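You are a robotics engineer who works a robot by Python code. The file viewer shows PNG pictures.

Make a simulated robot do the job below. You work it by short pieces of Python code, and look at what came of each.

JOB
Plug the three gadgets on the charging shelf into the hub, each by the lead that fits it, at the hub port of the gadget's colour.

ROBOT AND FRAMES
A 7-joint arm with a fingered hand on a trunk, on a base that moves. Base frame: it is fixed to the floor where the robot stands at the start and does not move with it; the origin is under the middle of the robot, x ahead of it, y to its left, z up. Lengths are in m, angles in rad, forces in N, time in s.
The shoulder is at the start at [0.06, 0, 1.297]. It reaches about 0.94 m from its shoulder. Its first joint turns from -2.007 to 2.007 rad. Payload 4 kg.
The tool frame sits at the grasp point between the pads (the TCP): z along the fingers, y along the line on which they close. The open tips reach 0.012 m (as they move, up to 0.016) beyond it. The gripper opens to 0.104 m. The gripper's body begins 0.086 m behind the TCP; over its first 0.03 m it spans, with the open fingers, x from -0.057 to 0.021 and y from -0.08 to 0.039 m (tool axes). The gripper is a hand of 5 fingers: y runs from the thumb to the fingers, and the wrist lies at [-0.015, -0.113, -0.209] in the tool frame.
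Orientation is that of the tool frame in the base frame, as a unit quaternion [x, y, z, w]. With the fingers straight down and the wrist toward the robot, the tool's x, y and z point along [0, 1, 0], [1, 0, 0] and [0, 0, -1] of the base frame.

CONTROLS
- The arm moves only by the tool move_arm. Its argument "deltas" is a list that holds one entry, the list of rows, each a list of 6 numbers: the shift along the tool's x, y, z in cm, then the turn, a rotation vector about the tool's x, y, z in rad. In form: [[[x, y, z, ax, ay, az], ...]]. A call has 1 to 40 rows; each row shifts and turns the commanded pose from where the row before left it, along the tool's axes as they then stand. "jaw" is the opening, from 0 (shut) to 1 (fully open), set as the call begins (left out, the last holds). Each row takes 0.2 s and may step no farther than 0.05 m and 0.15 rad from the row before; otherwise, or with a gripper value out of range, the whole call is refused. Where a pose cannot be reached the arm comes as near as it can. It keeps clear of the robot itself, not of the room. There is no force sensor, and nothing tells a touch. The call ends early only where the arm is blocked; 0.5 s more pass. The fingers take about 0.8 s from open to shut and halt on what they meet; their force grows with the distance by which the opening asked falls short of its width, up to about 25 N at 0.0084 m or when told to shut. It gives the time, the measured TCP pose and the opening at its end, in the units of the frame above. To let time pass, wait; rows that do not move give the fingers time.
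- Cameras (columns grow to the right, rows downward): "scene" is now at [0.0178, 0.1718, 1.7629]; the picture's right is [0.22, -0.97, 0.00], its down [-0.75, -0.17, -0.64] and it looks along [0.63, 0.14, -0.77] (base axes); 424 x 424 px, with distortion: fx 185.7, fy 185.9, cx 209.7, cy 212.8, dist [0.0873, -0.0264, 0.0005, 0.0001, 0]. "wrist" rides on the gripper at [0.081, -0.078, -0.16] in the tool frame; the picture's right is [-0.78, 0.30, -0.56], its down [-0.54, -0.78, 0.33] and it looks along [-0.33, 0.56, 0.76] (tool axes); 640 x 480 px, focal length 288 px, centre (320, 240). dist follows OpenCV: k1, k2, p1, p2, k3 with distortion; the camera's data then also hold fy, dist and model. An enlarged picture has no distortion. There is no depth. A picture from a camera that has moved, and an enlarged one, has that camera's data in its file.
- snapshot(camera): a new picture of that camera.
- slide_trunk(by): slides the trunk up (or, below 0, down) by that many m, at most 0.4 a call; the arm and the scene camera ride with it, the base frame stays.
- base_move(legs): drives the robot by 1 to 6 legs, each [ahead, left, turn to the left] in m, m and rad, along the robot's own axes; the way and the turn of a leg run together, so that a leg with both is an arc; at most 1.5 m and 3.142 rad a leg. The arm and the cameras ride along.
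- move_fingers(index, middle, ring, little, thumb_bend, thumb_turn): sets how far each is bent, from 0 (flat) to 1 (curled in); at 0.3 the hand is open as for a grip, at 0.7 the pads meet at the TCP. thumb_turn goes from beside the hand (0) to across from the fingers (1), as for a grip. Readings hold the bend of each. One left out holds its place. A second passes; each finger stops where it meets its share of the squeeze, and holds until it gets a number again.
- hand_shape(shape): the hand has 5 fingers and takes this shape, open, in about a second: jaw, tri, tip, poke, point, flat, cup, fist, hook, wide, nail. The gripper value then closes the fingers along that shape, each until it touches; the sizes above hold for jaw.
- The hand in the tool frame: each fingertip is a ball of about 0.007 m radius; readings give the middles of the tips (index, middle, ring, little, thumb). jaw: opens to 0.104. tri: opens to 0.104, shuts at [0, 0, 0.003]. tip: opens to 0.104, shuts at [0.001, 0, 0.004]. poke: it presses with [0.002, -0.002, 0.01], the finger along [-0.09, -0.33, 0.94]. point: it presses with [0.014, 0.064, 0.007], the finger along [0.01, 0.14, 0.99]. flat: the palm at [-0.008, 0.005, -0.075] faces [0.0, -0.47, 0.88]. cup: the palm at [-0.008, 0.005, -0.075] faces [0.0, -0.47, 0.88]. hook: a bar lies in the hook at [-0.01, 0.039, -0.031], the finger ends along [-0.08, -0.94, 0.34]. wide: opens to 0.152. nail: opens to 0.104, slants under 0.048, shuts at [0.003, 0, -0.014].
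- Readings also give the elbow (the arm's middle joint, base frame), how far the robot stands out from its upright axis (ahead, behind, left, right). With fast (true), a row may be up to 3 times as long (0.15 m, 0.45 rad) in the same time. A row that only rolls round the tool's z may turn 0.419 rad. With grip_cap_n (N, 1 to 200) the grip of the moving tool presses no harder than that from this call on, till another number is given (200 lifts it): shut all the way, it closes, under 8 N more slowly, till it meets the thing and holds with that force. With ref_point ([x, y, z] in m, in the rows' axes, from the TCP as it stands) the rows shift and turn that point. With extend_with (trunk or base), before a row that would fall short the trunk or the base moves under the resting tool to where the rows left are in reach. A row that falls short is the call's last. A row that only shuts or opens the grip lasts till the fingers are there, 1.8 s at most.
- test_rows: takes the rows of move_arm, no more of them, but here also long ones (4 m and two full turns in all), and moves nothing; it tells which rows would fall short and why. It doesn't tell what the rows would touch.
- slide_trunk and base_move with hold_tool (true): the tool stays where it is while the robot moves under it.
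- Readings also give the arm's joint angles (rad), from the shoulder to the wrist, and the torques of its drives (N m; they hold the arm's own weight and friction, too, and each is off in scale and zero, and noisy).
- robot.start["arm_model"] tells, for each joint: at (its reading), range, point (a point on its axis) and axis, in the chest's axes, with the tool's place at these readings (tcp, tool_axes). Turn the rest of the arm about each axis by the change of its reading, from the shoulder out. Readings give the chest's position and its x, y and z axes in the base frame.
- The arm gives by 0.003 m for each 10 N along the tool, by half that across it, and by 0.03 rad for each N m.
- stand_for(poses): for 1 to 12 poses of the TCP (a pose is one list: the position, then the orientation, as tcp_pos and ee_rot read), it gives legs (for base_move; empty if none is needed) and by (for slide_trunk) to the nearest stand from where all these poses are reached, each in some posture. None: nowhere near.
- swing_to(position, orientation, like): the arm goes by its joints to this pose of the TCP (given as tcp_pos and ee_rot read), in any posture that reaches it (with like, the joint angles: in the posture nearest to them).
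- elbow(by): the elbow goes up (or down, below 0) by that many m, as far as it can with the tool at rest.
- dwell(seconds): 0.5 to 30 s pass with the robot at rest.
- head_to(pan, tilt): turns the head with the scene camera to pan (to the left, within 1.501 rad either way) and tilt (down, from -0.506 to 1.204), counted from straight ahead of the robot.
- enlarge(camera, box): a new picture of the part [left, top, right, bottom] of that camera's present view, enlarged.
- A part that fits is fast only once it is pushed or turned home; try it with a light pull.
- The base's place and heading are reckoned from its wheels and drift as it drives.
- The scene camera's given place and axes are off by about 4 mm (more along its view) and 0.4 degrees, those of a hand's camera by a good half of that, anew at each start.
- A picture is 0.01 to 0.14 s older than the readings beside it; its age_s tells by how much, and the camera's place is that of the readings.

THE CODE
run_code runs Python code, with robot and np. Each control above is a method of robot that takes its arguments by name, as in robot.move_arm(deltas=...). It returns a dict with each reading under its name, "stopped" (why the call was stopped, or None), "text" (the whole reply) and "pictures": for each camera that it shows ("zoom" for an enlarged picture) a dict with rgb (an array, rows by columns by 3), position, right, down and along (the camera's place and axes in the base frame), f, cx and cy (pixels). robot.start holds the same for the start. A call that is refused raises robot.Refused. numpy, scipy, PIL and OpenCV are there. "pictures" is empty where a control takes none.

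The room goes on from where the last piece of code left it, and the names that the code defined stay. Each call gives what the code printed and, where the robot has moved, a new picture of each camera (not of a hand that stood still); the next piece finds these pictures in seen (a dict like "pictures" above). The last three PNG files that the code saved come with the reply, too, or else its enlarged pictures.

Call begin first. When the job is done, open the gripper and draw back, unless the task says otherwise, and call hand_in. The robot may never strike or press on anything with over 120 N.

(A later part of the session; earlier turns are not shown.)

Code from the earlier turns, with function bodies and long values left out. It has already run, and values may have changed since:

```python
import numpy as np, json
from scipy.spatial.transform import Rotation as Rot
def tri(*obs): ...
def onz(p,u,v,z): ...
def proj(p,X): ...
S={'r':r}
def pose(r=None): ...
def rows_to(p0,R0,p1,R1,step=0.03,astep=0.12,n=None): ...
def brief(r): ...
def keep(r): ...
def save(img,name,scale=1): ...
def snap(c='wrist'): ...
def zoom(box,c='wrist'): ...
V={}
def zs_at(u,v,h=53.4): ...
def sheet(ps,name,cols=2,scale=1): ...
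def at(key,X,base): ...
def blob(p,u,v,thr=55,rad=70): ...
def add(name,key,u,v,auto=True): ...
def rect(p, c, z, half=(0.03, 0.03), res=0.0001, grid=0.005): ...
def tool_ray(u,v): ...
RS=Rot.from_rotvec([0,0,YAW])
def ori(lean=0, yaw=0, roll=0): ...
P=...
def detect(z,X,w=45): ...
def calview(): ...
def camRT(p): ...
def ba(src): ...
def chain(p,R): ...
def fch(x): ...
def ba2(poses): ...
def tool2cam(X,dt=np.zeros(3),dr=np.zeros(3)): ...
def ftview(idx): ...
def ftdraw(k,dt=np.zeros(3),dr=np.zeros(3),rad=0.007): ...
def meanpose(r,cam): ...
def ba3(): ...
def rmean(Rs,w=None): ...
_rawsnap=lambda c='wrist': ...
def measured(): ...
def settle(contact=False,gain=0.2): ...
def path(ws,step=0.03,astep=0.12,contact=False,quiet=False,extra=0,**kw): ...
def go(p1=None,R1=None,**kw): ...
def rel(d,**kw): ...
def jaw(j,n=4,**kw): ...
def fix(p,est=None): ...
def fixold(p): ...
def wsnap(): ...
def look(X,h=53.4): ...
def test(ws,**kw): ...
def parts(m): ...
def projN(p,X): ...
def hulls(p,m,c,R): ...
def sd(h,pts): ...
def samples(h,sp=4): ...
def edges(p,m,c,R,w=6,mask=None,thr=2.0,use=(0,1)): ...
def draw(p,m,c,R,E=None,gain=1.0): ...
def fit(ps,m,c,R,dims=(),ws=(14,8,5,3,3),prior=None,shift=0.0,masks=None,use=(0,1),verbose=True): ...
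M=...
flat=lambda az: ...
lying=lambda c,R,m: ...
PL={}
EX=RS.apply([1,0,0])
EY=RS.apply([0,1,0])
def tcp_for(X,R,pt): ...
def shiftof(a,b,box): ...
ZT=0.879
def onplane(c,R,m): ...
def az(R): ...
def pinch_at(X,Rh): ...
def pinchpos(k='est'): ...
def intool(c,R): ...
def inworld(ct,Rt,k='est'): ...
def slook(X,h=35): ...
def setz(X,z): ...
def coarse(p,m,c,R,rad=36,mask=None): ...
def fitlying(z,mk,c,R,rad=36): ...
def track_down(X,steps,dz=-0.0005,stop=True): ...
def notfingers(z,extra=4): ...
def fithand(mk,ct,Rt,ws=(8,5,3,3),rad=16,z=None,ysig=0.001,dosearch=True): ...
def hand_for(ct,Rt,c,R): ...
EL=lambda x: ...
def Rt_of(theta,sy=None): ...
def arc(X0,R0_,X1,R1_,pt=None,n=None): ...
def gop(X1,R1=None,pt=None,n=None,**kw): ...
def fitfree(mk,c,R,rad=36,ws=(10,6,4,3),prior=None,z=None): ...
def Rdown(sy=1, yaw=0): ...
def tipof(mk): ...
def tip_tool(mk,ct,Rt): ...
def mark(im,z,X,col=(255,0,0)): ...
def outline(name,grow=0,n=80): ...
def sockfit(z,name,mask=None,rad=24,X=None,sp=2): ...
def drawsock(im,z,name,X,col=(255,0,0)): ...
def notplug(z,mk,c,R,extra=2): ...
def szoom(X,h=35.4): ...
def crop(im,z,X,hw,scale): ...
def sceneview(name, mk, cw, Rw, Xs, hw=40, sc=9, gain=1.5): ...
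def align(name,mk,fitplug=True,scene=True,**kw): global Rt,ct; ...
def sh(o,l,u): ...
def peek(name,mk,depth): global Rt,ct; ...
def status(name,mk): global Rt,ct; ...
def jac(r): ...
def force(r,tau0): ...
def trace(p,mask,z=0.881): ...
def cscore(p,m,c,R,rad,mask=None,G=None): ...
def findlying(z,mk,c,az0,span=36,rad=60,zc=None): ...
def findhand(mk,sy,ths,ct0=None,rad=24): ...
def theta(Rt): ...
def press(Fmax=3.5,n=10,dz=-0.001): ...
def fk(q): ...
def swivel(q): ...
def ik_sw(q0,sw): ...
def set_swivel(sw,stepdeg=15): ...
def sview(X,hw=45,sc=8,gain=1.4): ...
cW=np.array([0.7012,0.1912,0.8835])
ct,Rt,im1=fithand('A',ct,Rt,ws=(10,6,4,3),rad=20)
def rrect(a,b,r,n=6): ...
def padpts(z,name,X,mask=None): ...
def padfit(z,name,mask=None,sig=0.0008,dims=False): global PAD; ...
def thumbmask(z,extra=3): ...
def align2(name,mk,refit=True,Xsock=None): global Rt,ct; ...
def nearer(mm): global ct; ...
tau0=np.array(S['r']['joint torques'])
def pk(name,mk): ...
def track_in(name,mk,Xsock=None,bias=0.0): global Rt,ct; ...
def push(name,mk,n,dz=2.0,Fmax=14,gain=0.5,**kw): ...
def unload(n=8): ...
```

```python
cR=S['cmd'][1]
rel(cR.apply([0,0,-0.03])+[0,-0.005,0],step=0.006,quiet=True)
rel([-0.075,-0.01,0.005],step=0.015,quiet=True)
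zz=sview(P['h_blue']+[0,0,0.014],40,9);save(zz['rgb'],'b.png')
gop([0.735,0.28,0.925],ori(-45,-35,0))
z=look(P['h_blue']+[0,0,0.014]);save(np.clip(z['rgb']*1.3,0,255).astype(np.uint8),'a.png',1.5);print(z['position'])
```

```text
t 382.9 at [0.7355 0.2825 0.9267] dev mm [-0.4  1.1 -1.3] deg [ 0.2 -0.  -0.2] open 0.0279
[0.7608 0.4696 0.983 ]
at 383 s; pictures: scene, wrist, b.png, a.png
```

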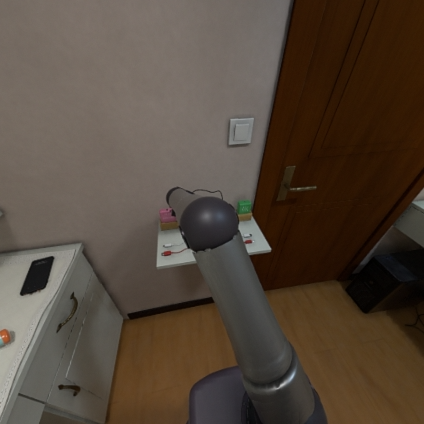

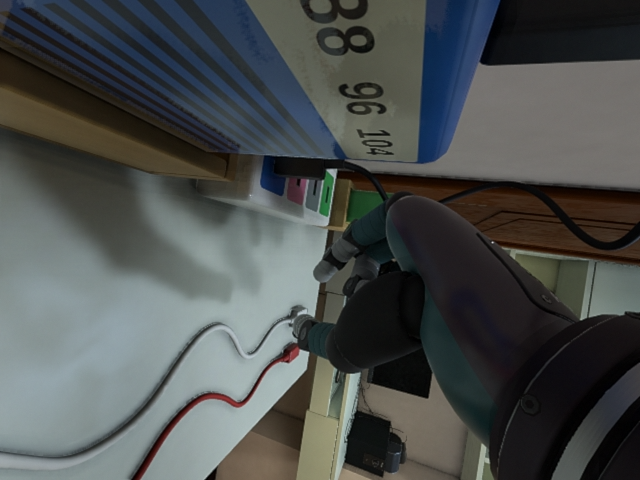

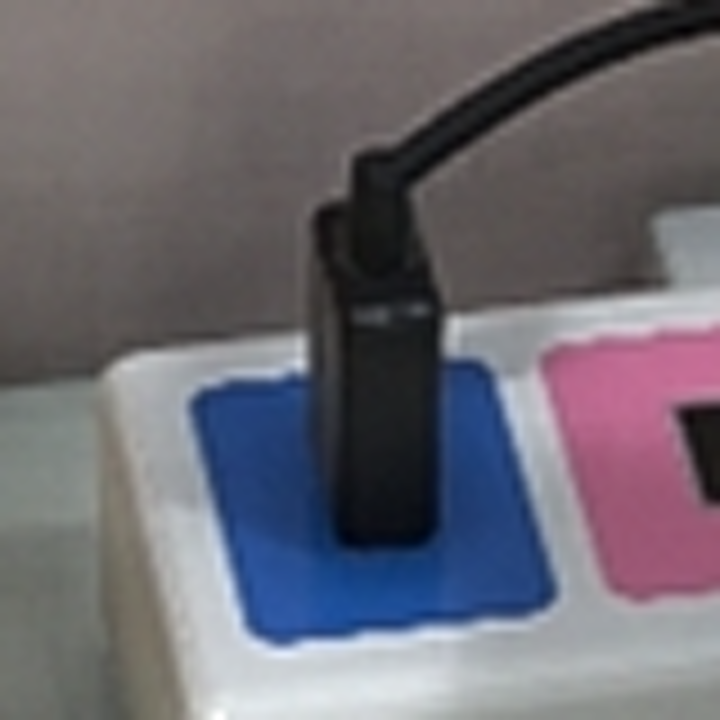

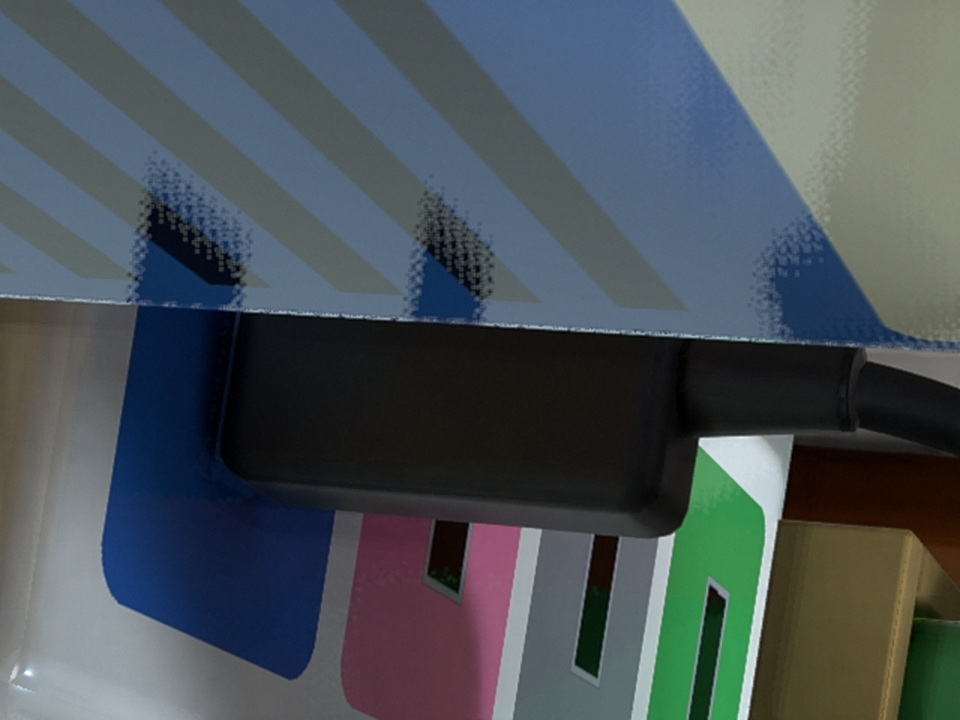

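```python
zA=z
rel([-0.07,0,0.01],step=0.015,quiet=True)
# clearance model: hand and camera as spheres, fixed things as boxes in the shelf's axes
HS=[([0.088,-0.085,-0.171],0.024),([0.06,-0.09,-0.175],0.012),([0.03,-0.095,-0.18],0.012),([-0.015,-0.113,-0.209],0.045),([-0.015,-0.08,-0.165],0.042),([-0.015,-0.05,-0.125],0.036),
([0.005,-0.01,-0.10],0.019),([-0.04,-0.01,-0.105],0.018),([0.005,0.03,-0.082],0.011),([-0.047,0.028,-0.085],0.011),([0.003,0.031,-0.035],0.009),([-0.012,0.033,-0.033],0.009),([-0.03,0.028,-0.04],0.009),([-0.046,0.02,-0.047],0.009),
([-0.011,0.003,-0.031],0.008),([-0.027,0,-0.037],0.008),([-0.04,-0.002,-0.045],0.008),([0.005,-0.03,-0.08],0.016),([0.001,-0.032,-0.052],0.011),([0,-0.025,-0.018],0.009),([0.001,0.024,-0.011],0.008)]
def box(c,hx,hy,z0,z1): return (RS.inv().apply(setz(c,(z0+z1)/2)),np.array([hx,hy,(z1-z0)/2]))
OB={'shelf':box([0.7375,0.34,0],0.13,0.22,0.867,0.879),'wall':box([0.9675,0.346,0],0.1,2,0,2),'pink':box(P['s_pink'],0.010,0.033,0.879,0.9773),'blue':box(P['s_blue'],0.015,0.036,0.879,0.9885),
'green':box(P['s_green'],0.014,0.026,0.879,0.9731),'hub':box((P['h_pink']+P['h_grey'])/2,0.021,0.066,0.879,0.9115),'hpink':box(P['s_pink'],0.019,0.041,0.879,0.915),'hblue':box(P['s_blue'],0.023,0.044,0.879,0.915),'hgreen':box(P['s_green'],0.022,0.034,0.879,0.915),
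'kB':box(P['s_blue'],0.0065,0.0045,0.9885,1.0235),'kA':box(P['h_blue'],0.0085,0.0045,0.9115,0.9465),'switch':box([0.865,0.18,0],0.015,0.045,1.19,1.29),'handle':box([0.86,-0.08,0],0.04,0.08,0.9,1.1)}
def clear(p,R):
    C=RS.inv().apply(p+R.apply(np.array([h[0] for h in HS])));rr=np.array([h[1] for h in HS]);best=(9,None,None)
    for n,(c,h) in OB.items():
        q=np.abs(C-c)-h;d=np.linalg.norm(np.maximum(q,0),axis=1)+np.minimum(q.max(1),0)-rr;k=d.argmin()
        if d[k]<best[0]: best=(d[k],n,k)
    return best
_path=path
def path(ws,margin=0.001,**kw):
    cp,cR=S['cmd'];worst=(9,)
    for p1,R1 in ws:
        p1=cp if p1 is None else np.array(p1,float);R1=cR if R1 is None else R1;dv=(cR.inv()*R1).as_rotvec()
        n=max(1,int(np.linalg.norm(p1-cp)/0.01),int(np.linalg.norm(dv)/0.05))
        for k in range(1,n+1):
            b=clear(cp+(p1-cp)*k/n,cR*Rot.from_rotvec(dv*k/n))
            if b[0]<worst[0]: worst=b
        cp,cR=p1,R1
    if worst[0]<margin: raise RuntimeError('clearance %.4f to %s (sphere %d)'%worst)
    return _path(ws,**kw)
print('that pose had',clear(*zA['tool']))
gop([0.68,0.33,1.0],ori(0,0,-15))
if swivel(S['r']['joint angles'])>-15: set_swivel(-35,10)
save(slook([0.76,0.34,0.95],55)['rgb'],'b.png',2)
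```

```text
that pose had (np.float64(0.0059224271664936705), 'pink', np.int64(0))
t 387.8 at [0.68   0.3289 1.0036] dev mm [ 0.8 -0.   0.4] deg [-0.  -0.1 -0.1] open 0.0279
large joint step [-1.3015 -0.1418 -1.2071 -0.0005 -0.5679  0.0696  0.491 ]
[ 0.0006 -0.      0.0003]
at 388 s; pictures: scene, wrist, b.png
```

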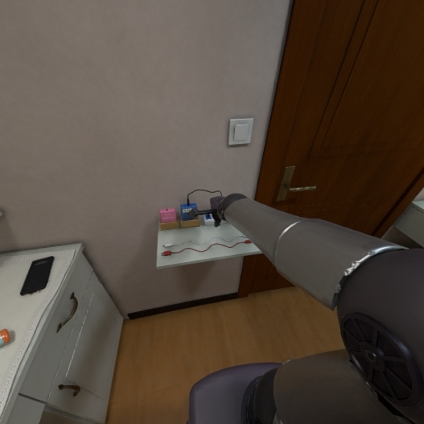

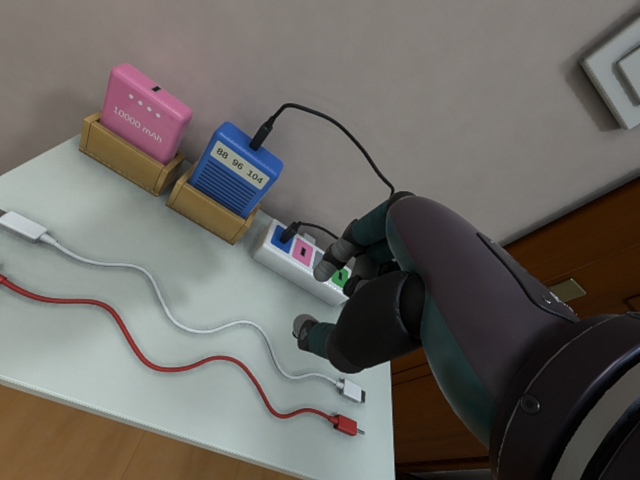

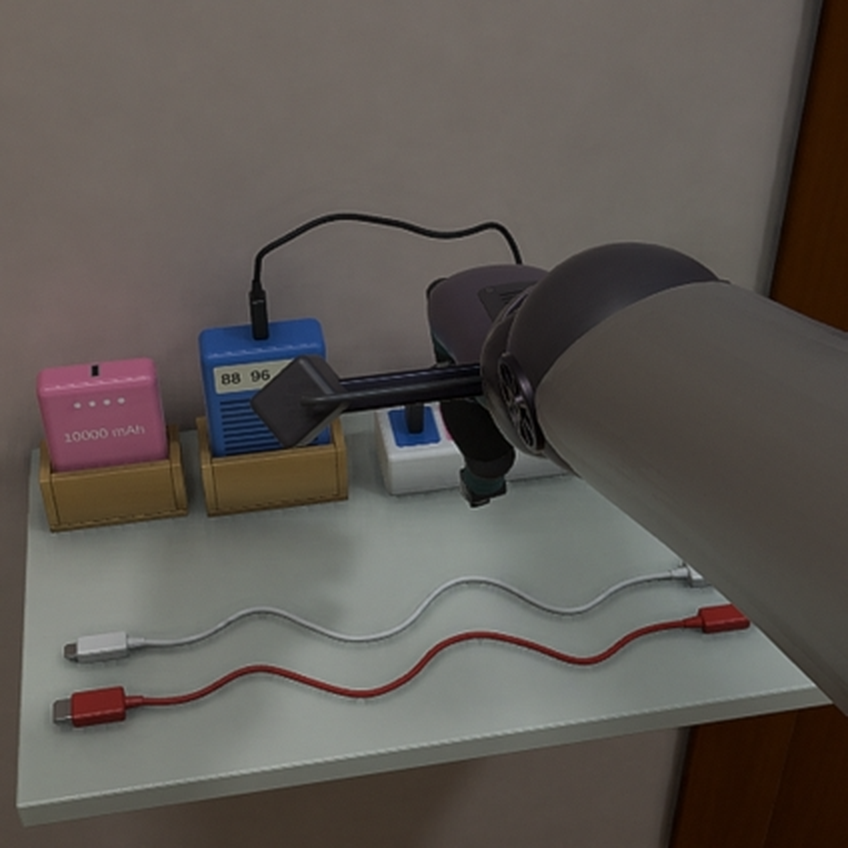

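```python
jaw(0.2,4)
gop([0.683,0.515,0.93],ori(0))
z=look(PL['wC'][0]);c,R,im=findlying(z,'wC',PL['wC'][0],93.4,span=8,rad=30)
save(im,'a.png');save(slook([0.76,0.34,0.95],55)['rgb'],'b.png',2);print(S['r']['elbow'])
```

```text
t 393.2 at [0.6825 0.5155 0.9326] dev mm [-0.6  1.5 -0.7] deg [-0.   0.1 -0.3] open 0.0215
fit c [0.6833 0.515  0.8828] axis [-0.0595  0.9982 -0.003 ] wdir [-0.9982 -0.0595 -0.0043] {} rms 0.37 n 152
az 93.4
[0.2946, 0.3406, 1.3008]
at 393 s; pictures: scene, wrist, a.png, b.png
```

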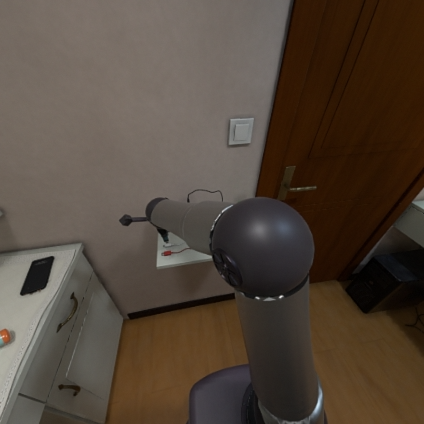

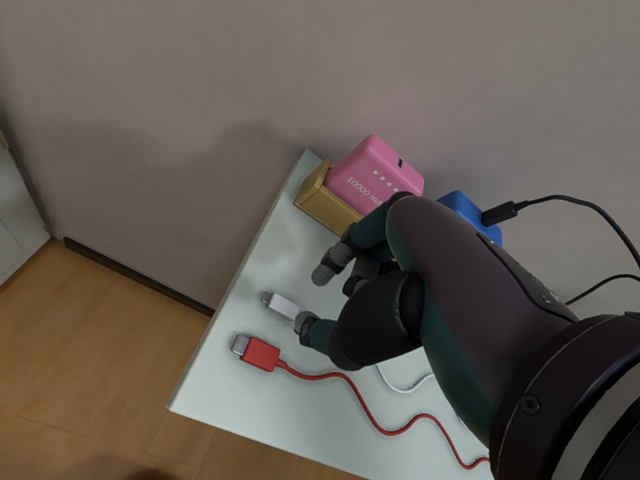

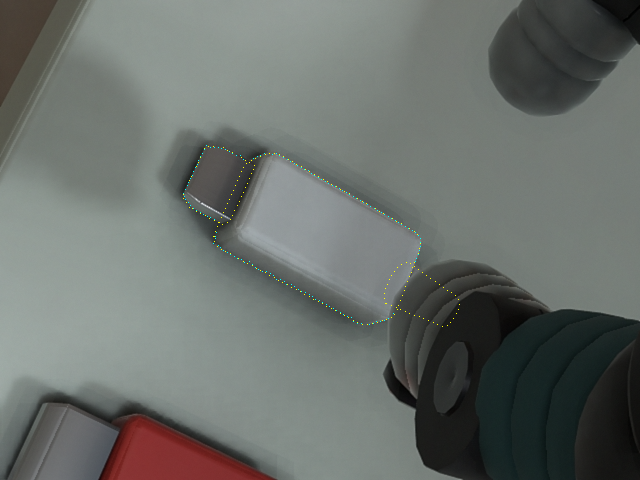

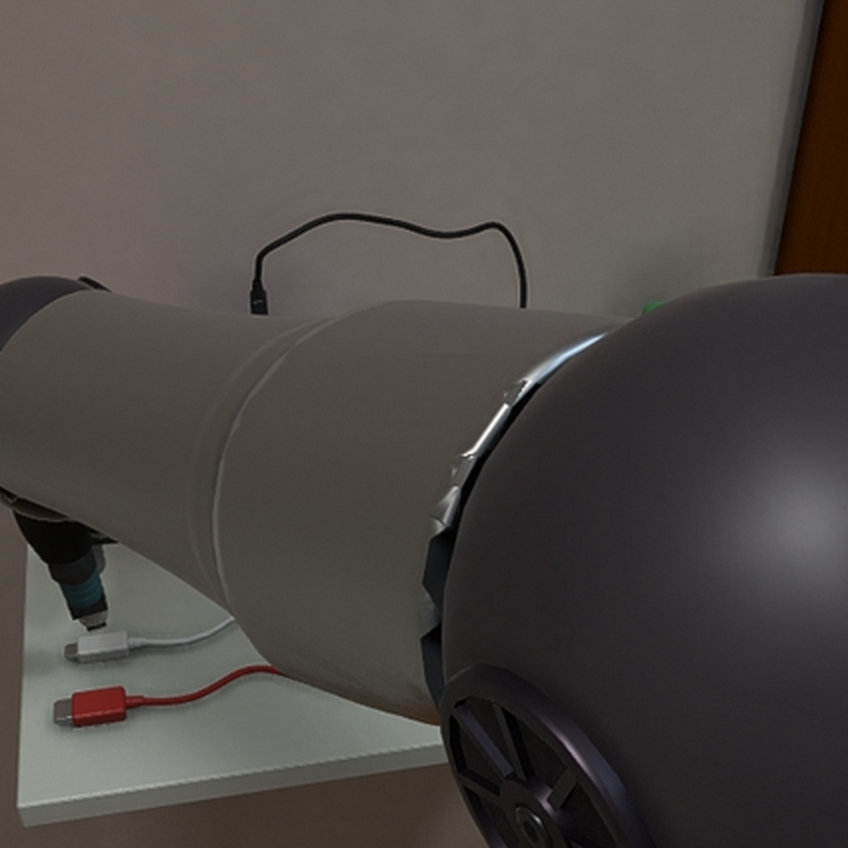

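```python
gop([0.68,0.36,0.96],ori(0),quiet=True)
gop([0.69,0.17,0.935],ori(0),quiet=True)
jaw(0.24,4)
V['I']=wsnap()
z=look(PL['rP'][0]);cP,RP,im0=findlying(z,'rP',PL['rP'][0],-86.6,span=8,rad=30)
z=look(cW);c,R,im1=findlying(z,'A',cW,-86.6,span=8,rad=30)
def weakpick(mk,c,R,back,zc=None):
    global ct,Rt
    zc=ZT+0.0045 if zc is None else zc
    a=R.apply([1,0,0]);Rh=ori(0,(az(R)-3.4)%180-90)
    gop(setz(c-a*back,zc+0.028),Rh,quiet=True)
    gop(setz(c-a*back,zc+0.013),Rh,n=3,extra=1,quiet=True)
    z=look(c);c,R,im2=findlying(z,mk,c,az(R),span=4,rad=21,zc=zc);a=R.apply([1,0,0])
    gop(setz(c-a*back,zc+0.0053),Rh,n=3,extra=1,contact=True)
    z=look(c);c,R,im3=findlying(z,mk,c,az(R),span=4,rad=15,zc=zc);ct,Rt=intool(c,R);print(ct)
    return [im2,im3]
ims=weakpick('A',c,R,0.005)
sheet([im0,im1]+ims,'a.png');save(V['I']['rgb'],'b.png')
```

```text
fit c [0.6656 0.1927 0.883 ] axis [ 0.0552 -0.9985 -0.0014] wdir [0.9985 0.0552 0.0058] {} rms 0.24 n 192
az -86.8
fit c [0.701  0.1907 0.8825] axis [ 0.0414 -0.9991 -0.0029] wdir [ 0.9991  0.0414 -0.0003] {} rms 0.33 n 170
az -87.6
fit c [0.7006 0.1903 0.8826] axis [ 0.0413 -0.9991 -0.0031] wdir [ 0.9991  0.0413 -0.0003] {} rms 0.33 n 152
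az -87.6
t 404.8 at [0.6989 0.1941 0.8921] dev mm [-1.6 -0.2  0. ] deg [-0.   0.2 -0.1] open 0.0261
fit c [0.699  0.1907 0.8838] axis [ 0.038  -0.9993 -0.006 ] wdir [ 0.9993  0.038  -0.0033] {} rms 0.32 n 191
az -87.8
[-0.0034  0.      0.0083]
at 405 s; pictures: scene, wrist, a.png, b.png
```

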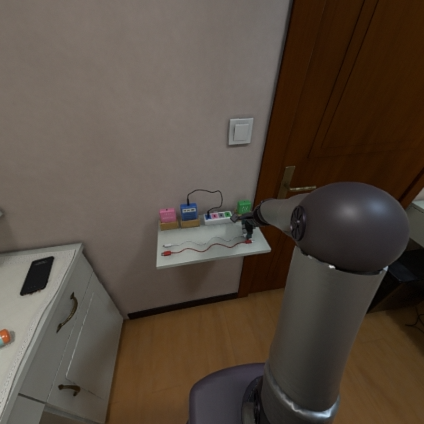

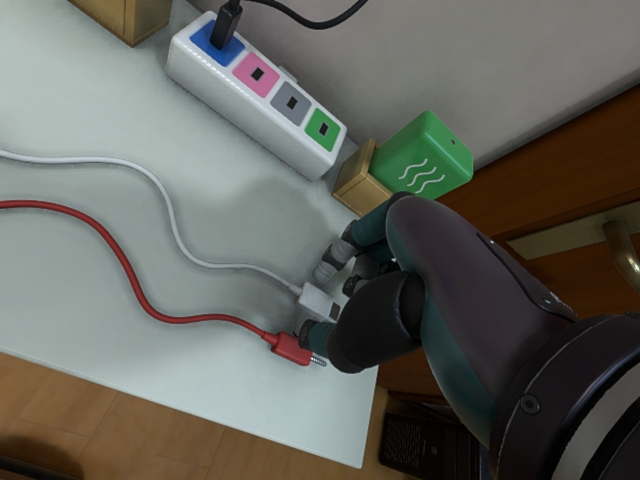

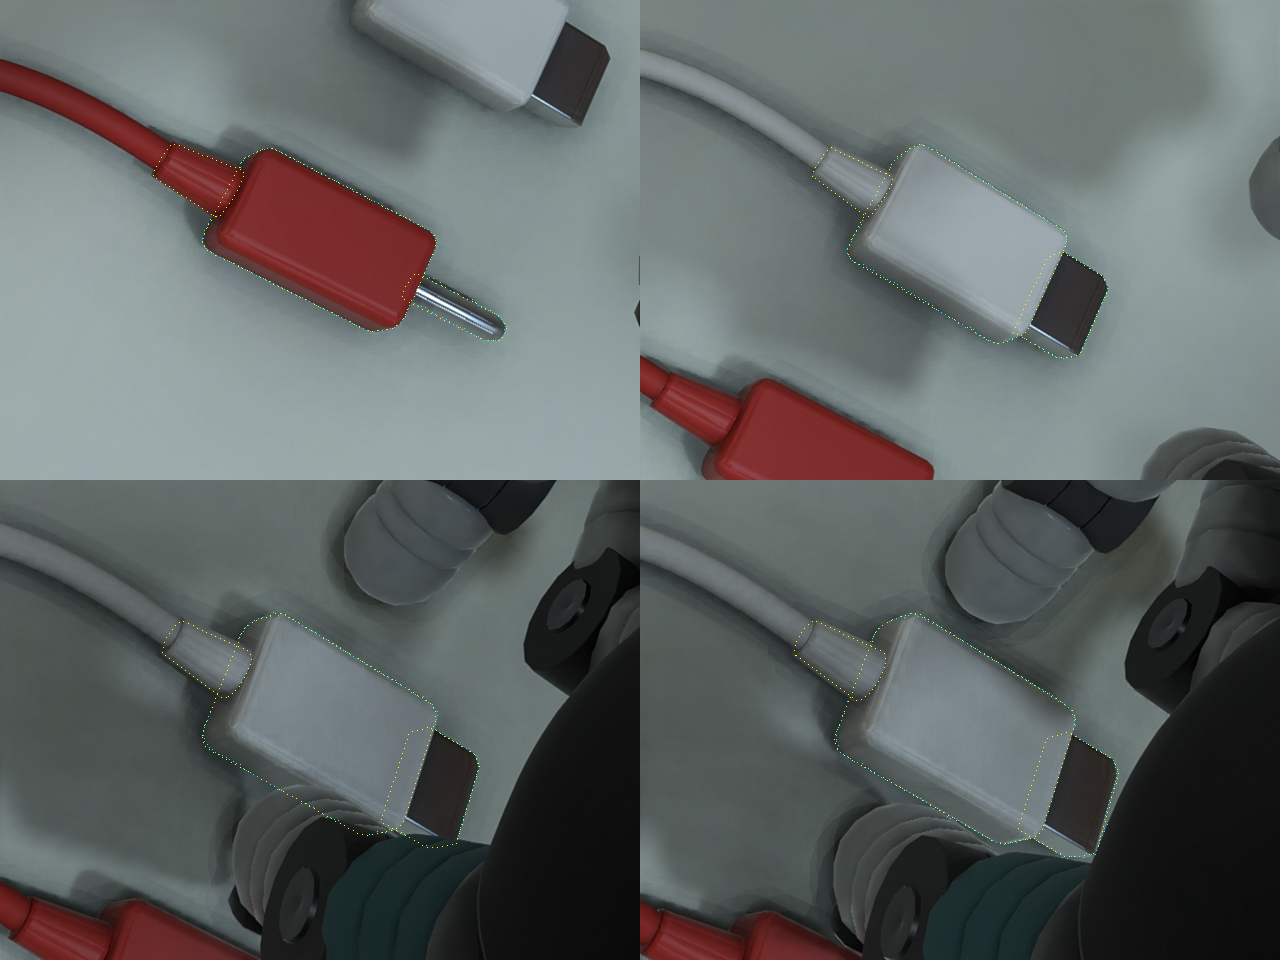

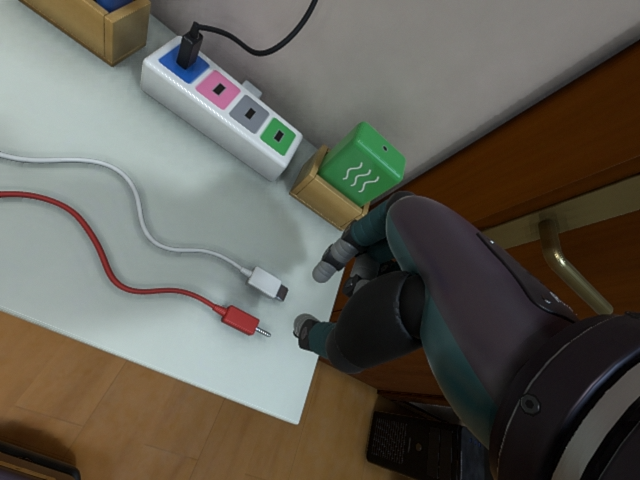

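```python
r=jaw(0.0,6,grip_cap_n=4);print(r['opening'],r['fingertips'][0],r['fingertips'][4])
rel([0,0,0.016],step=0.003,quiet=True)
ct,Rt,im1=fithand('A',ct,Rt,ws=(10,6,4,3),rad=20)
yaw=az(RP)+86.6;Rh=ori(0,yaw)
cP=np.array([0.665,0.1928,0.8835])
tgt=setz(cP,ZT+0.0135)-EY*0.005
gop(tgt+[0,0,0.006],Rh,pt=ct,n=6,quiet=True)
gop(tgt+[0,0,0.0],Rh,pt=ct,n=3,extra=1,contact=True)
ct,Rt,im2=fithand('A',ct,Rt,ws=(10,6,4,3),rad=20)
sheet([im1,im2],'a.png')
```

```text
0.0125 [0.0006, 0.0128, 0.0043] [0.0004, -0.0155, 0.0031]
in tool mm [-2.8 -0.9  9.6] theta -90.1 yskew -0.7 roll -3.5
t 412.0 at [0.6659 0.1903 0.9023] dev mm [-0.1 -0.4  0.1] deg [-0.1 -0.1 -0. ] open 0.0095
in tool mm [-3.4 -0.6  9.3] theta -89.1 yskew 1.9 roll -2.3
at 412 s; pictures: scene, wrist, a.png
```

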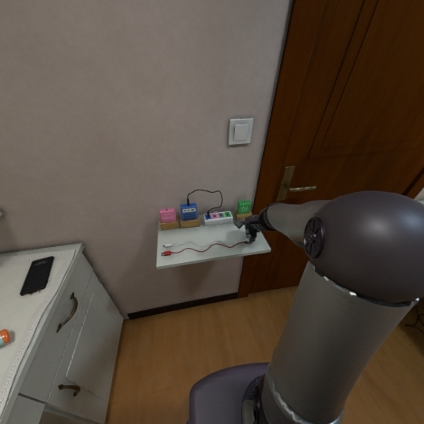

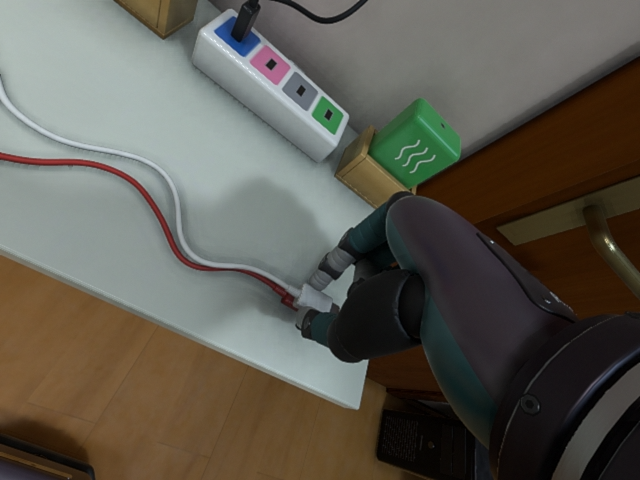

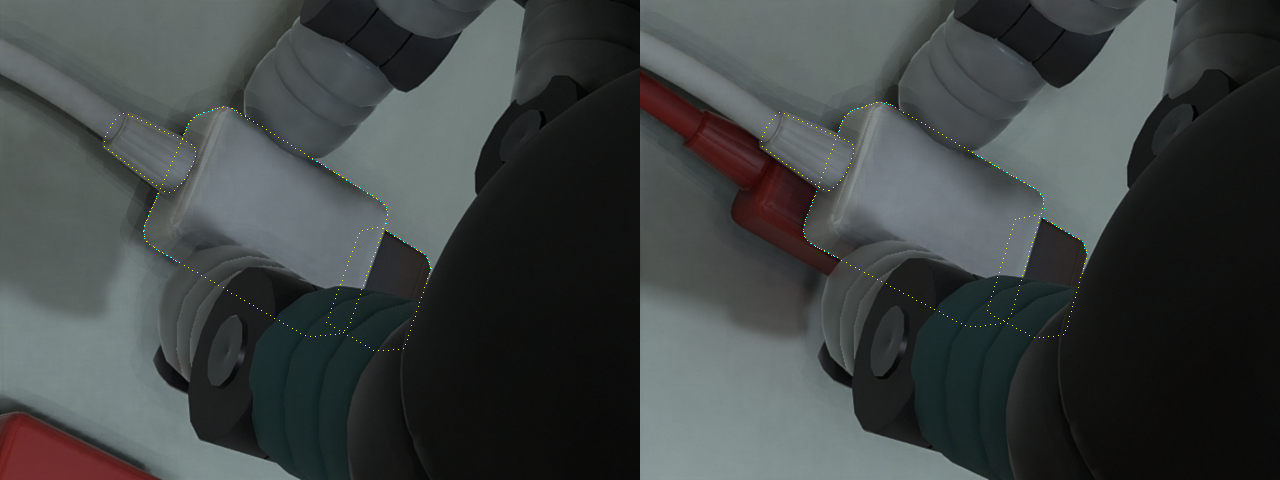

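```python
r=jaw(0.0,4,grip_cap_n=1);out=[]
for k in range(4):
    zb=pinchpos('meas')[2]-0.002
    if zb<ZT+0.0138: break
    r=rel([0,0,-min(0.002,zb-ZT-0.0132)],step=0.001,extra=1,contact=True)
    ct,Rt,im3=fithand('A',ct,Rt,ws=(10,6,4,3),rad=20)
out.append(im3);print(r['fingertips'][0],r['fingertips'][4])
PG=np.array([0.0002,-0.0006,0.005])
Xp=S['cmd'][0]+S['cmd'][1].apply(PG);print(Xp)
for L in(-50,-65,-72): print(L,clear(Xp-ori(L,yaw).apply(PG),ori(L,yaw)))
test(arc(Xp,S['cmd'][1],Xp,ori(-66,yaw),PG,4))
sheet(out,'a.png',cols=1)
```

```text
t 414.5 at [0.6663 0.1906 0.9014] dev mm [ 0.3 -0.   1.3] deg [-0.1 -0.1  0. ] open 0.0117
in tool mm [-3.3 -0.4  8.5] theta -89.2 yskew -0.3 roll -0.2
t 415.5 at [0.6658 0.1905 0.8986] dev mm [-0.2 -0.2  0.5] deg [-0.1 -0.1  0. ] open 0.0117
in tool mm [-3.2 -0.3  5.9] theta -90.1 yskew -0.8 roll 0.9
t 416.1 at [0.6649 0.1902 0.8972] dev mm [-1.1 -0.5  0.2] deg [-0.2 -0.1 -0. ] open 0.0117
in tool mm [-3.1 -0.4  4.5] theta -89.9 yskew -0.6 roll 0.7
[0.0001, 0.0144, 0.004] [0.0002, -0.0145, 0.0026]
[0.6654 0.1908 0.892 ]
-50 (np.float64(0.01470096060162996), 'shelf', np.int64(20))
-65 (np.float64(0.011066040359362324), 'shelf', np.int64(20))
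-72 (np.float64(0.009212621098103509), 'shelf', np.int64(20))
every row is in reach
fingertips at the last pose, as now bent (base frame): [[0.68, 0.193, 0.892], [0.659, 0.238, 0.921], [0.656, 0.237, 0.94], [0.655, 0.239, 0.953], [0.651, 0.192, 0.893]]
at 416 s; pictures: scene, wrist, a.png
```

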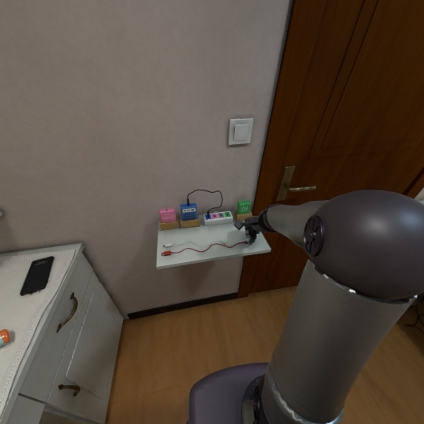

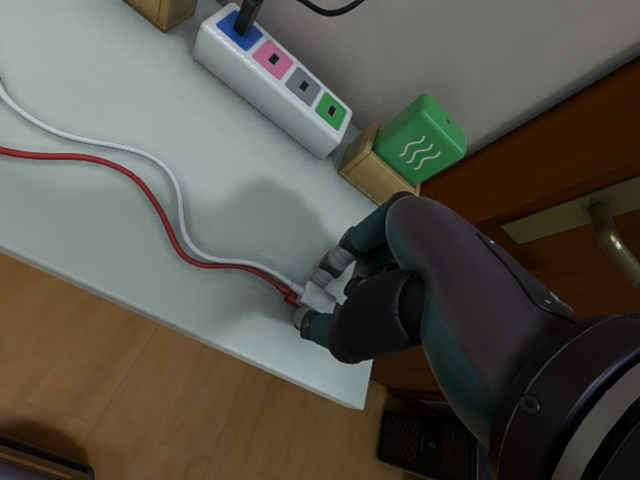

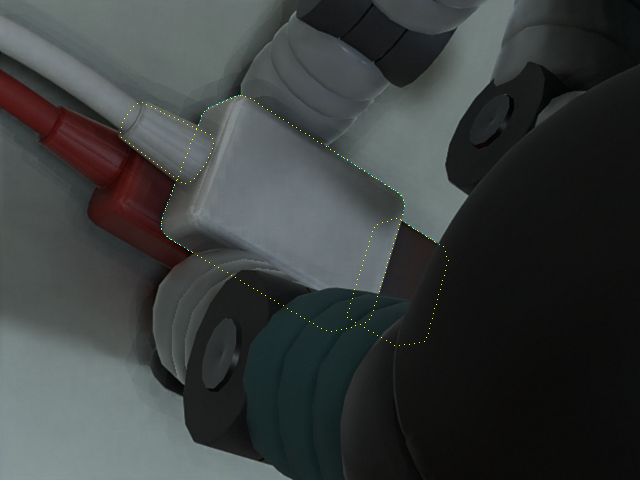

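```python
cw,Rw=inworld(ct,Rt);out=[]
Xp=Xp+[0,0,0.0003]
for L in(-25,-48,-67):
    gop(Xp,ori(L,yaw),pt=PG,n=8,extra=1,contact=True)
    ct,Rt=intool(cw,Rw);z=look(cw);mt=thumbmask(z);c0,R0__=cw,Rw
    m,c_,R_,ims=fit([z],M['A'],cw,Rw,prior=lambda c,R,m:np.r_[(c-c0)/0.001,(R*R0__.inv()).as_rotvec()/0.04],ws=(12,8,5,3),masks=[mt],use=(0,1,2),verbose=False)
    ct,Rt=intool(c_,R_);print(ct*1000,theta(Rt),R_.apply([1,0,0]));out.append(np.clip(ims[0]*1.3,0,255).astype(np.uint8))
sheet(out,'a.png');save(slook([0.70,0.30,0.92],55)['rgb'],'b.png',2)
```

```text
t 418.3 at [0.6651 0.1927 0.8966] dev mm [-0.8 -0.1 -0.4] deg [-0.1  0.2 -0.1] open 0.0117
[-3.333  -0.4643  4.883 ] -67.26350607926003 [ 0.0407 -0.9983  0.0409]
t 420.8 at [0.665  0.1964 0.895 ] dev mm [-0.8  2.  -0.8] deg [-0.   0.  -0.1] open 0.0117
[-5.0725 -0.3528  8.0885] -41.79070310346166 [ 0.0722 -0.9974 -0.0033]
t 422.8 at [0.6644 0.1965 0.8935] dev mm [-1.4  1.1 -0.9] deg [ 0.2  0.1 -0.1] open 0.0116
[-3.5937  0.3372  8.4077] -24.069985879680132 [ 0.0322 -0.9994  0.0157]
at 423 s; pictures: scene, wrist, a.png, b.png
```

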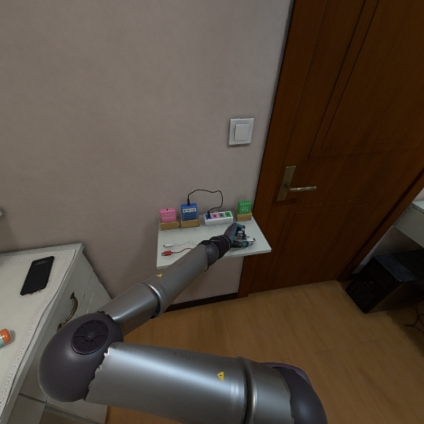

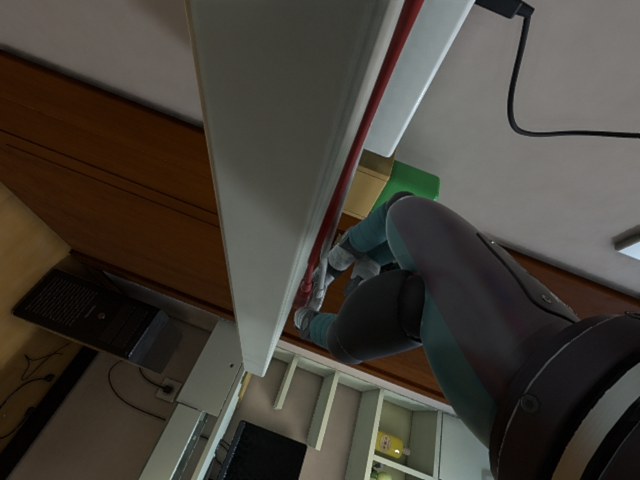

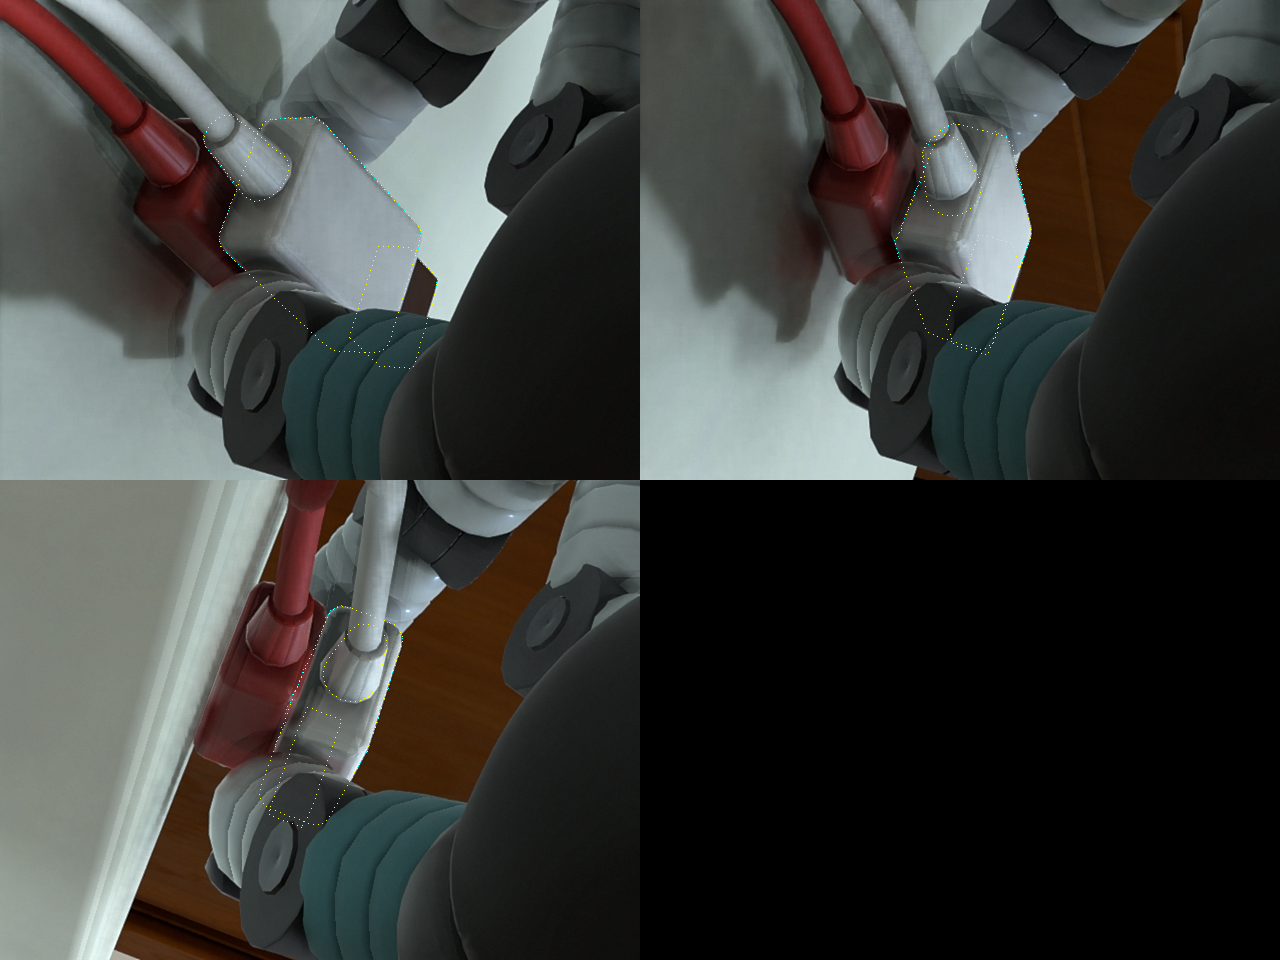

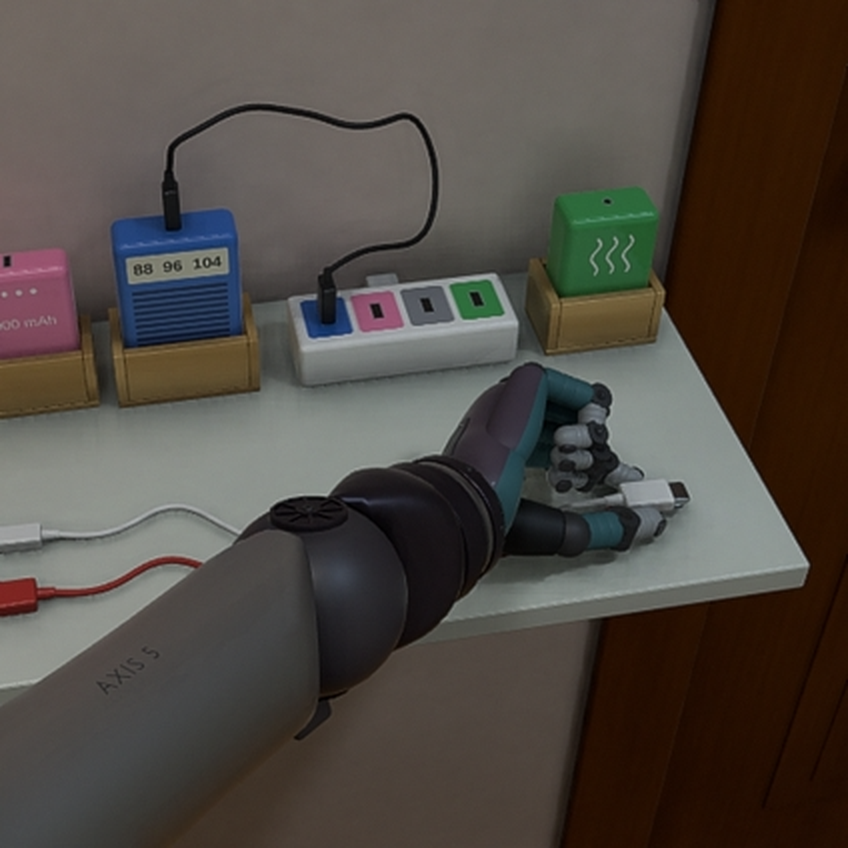

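```python
jaw(0.0,4,grip_cap_n=5)
gop(Xp+[0,0,0.012],pt=PG,n=3,quiet=True)
r=jaw(0.0,4,grip_cap_n=25);print(r['opening'],r['fingertips'][0],r['fingertips'][4])
gop([0.68,0.21,0.935],ori(-35),pt=PG,quiet=True)
gop([0.72,0.26,0.95],ori(10),pt=PG,quiet=True)
gop([0.75,0.305,0.95],ori(25),pt=PG)
print('swivel',swivel(S['r']['joint angles']),S['r']['joint angles'])
if swivel(S['r']['joint angles'])>-15: set_swivel(-30,8)
ct=np.array([-0.0022,-0.0006,0.0068])
cw,Rw=inworld(ct,Rt);z=look(cw);save(np.hstack([np.clip(z['rgb']*1.2,0,255).astype(np.uint8),draw(z,M['A'],cw,Rw,gain=1.2)]),'a.png')
zz=sview(pinchpos(),40,9);save(np.hstack([zz['rgb'],draw(zz,M['A'],cw,Rw)]),'b.png')
```

```text
0.0084 [0.0013, 0.0113, 0.0044] [-0.0003, -0.0126, 0.0029]
t 431.7 at [0.7504 0.3025 0.9542] dev mm [-0.4 -0.3 -0.3] deg [ 0.1 -0.2  0.1] open 0.0081
swivel 4.236306249992642 [0.026, 0.396, -0.183, 1.648, 0.942, 0.717, -0.707]
swivel 4 -> -4 [0.293, 0.398, 0.161, 1.642, 0.754, 0.642, -0.592] None
swivel -4 -> -12 [0.529, 0.429, 0.469, 1.641, 0.541, 0.583, -0.447] None
swivel -12 -> -19 [0.714, 0.483, 0.728, 1.641, 0.307, 0.545, -0.276] None
swivel -19 -> -26 [0.84, 0.55, 0.922, 1.644, 0.073, 0.525, -0.105] None
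[-0.0002 -0.0008 -0.0006]
at 437 s; pictures: scene, wrist, a.png, b.png
```

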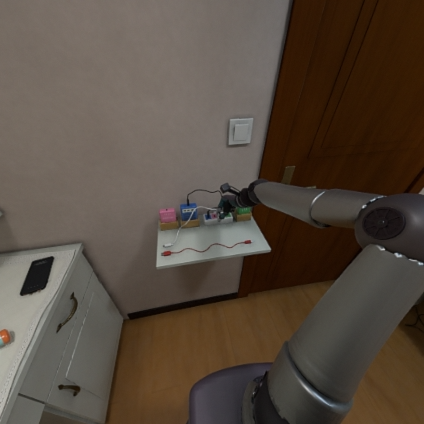

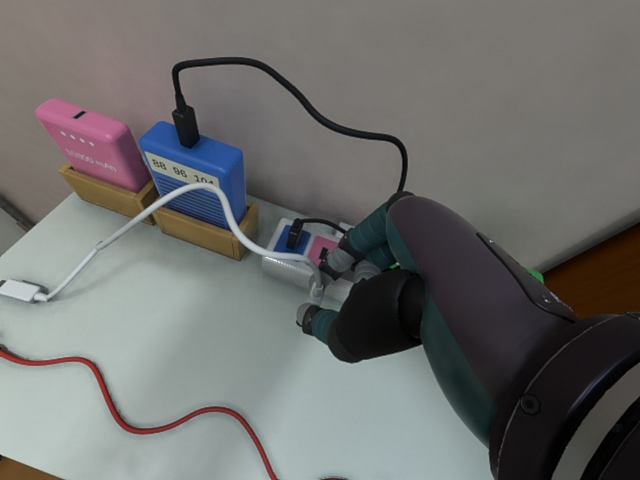

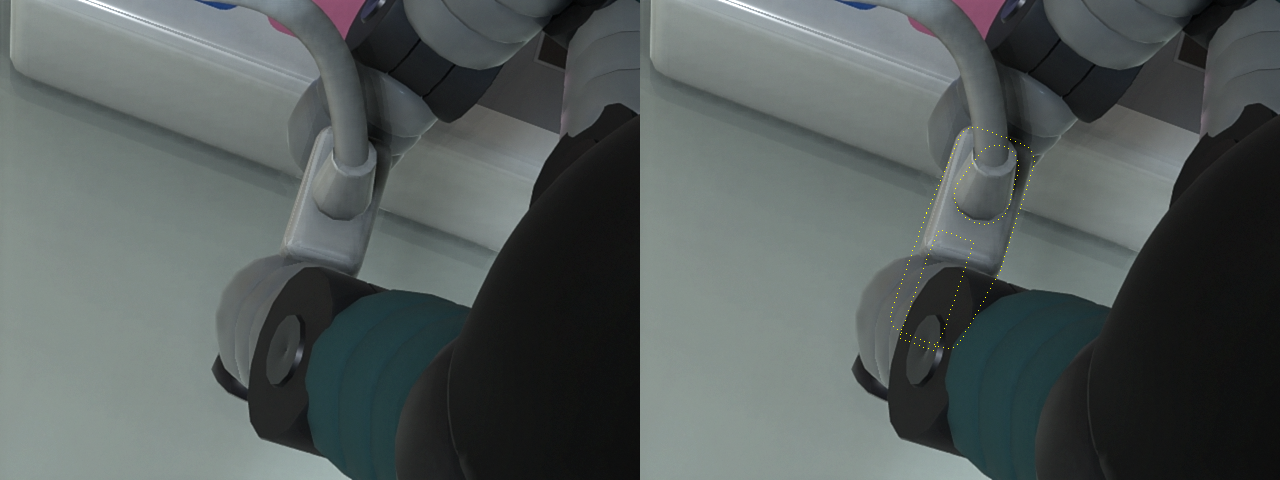

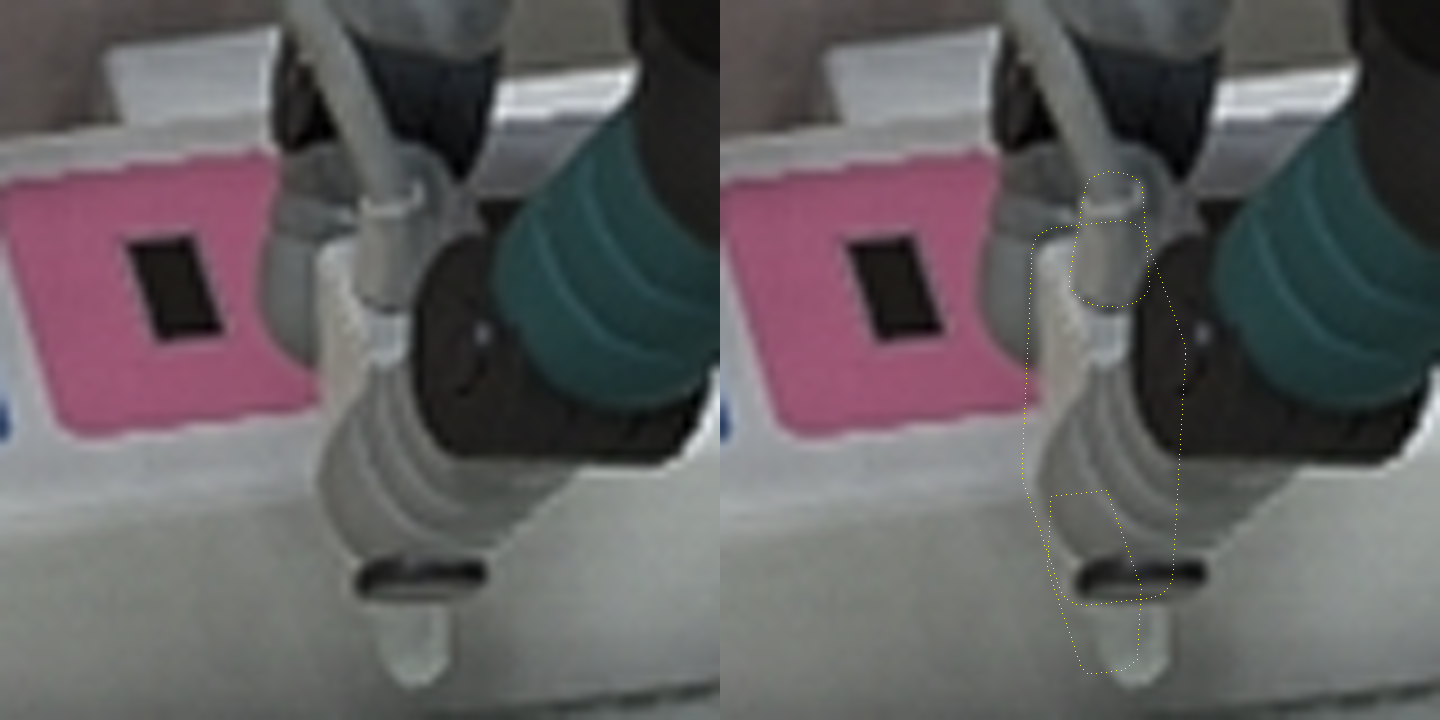

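```python
def turn_in_hand(dth,about=np.array([0.0002,-0.0006,0.005])):
    global ct,Rt
    Q=Rot.from_rotvec([0,np.radians(dth),0]);ct=about+Q.apply(ct-about);Rt=Q*Rt
ct=np.array([-0.0022,-0.0004,0.0075]);Rt=Rt_of(-27,1)*Rot.from_rotvec([np.radians(0),0,0])
Rh=Rdown(-1)*Rt.inv()
tp_=tip_tool('A',ct,Rt)
gop(P['h_pink']+[-0.035,0,0.012],Rh,pt=tp_,quiet=True)
gop(P['h_pink']+[0,0,0.009],Rh,pt=tp_,n=6,extra=1);print(clear(*S['cmd']))
d=align2('h_pink','A',refit=False)
```

```text
t 440.0 at [0.809  0.3076 0.9504] dev mm [-0.4 -1.9  0.2] deg [-0.2  0.1 -0.3] open 0.0081
(np.float64(0.01807385609960075), 'wall', np.int64(11))
pad n 148 e 0.28
in tool [-2.2 -0.4  7.5] theta -27.0 | tip-socket mm (out,left,up) [ 0.44 -0.8   8.08] tilt deg [-0.1 -0.1] yaw -0.2 sock-map [-0.7 -0.2  1. ]
at 440 s; pictures: scene, wrist, a.png, b.png
```

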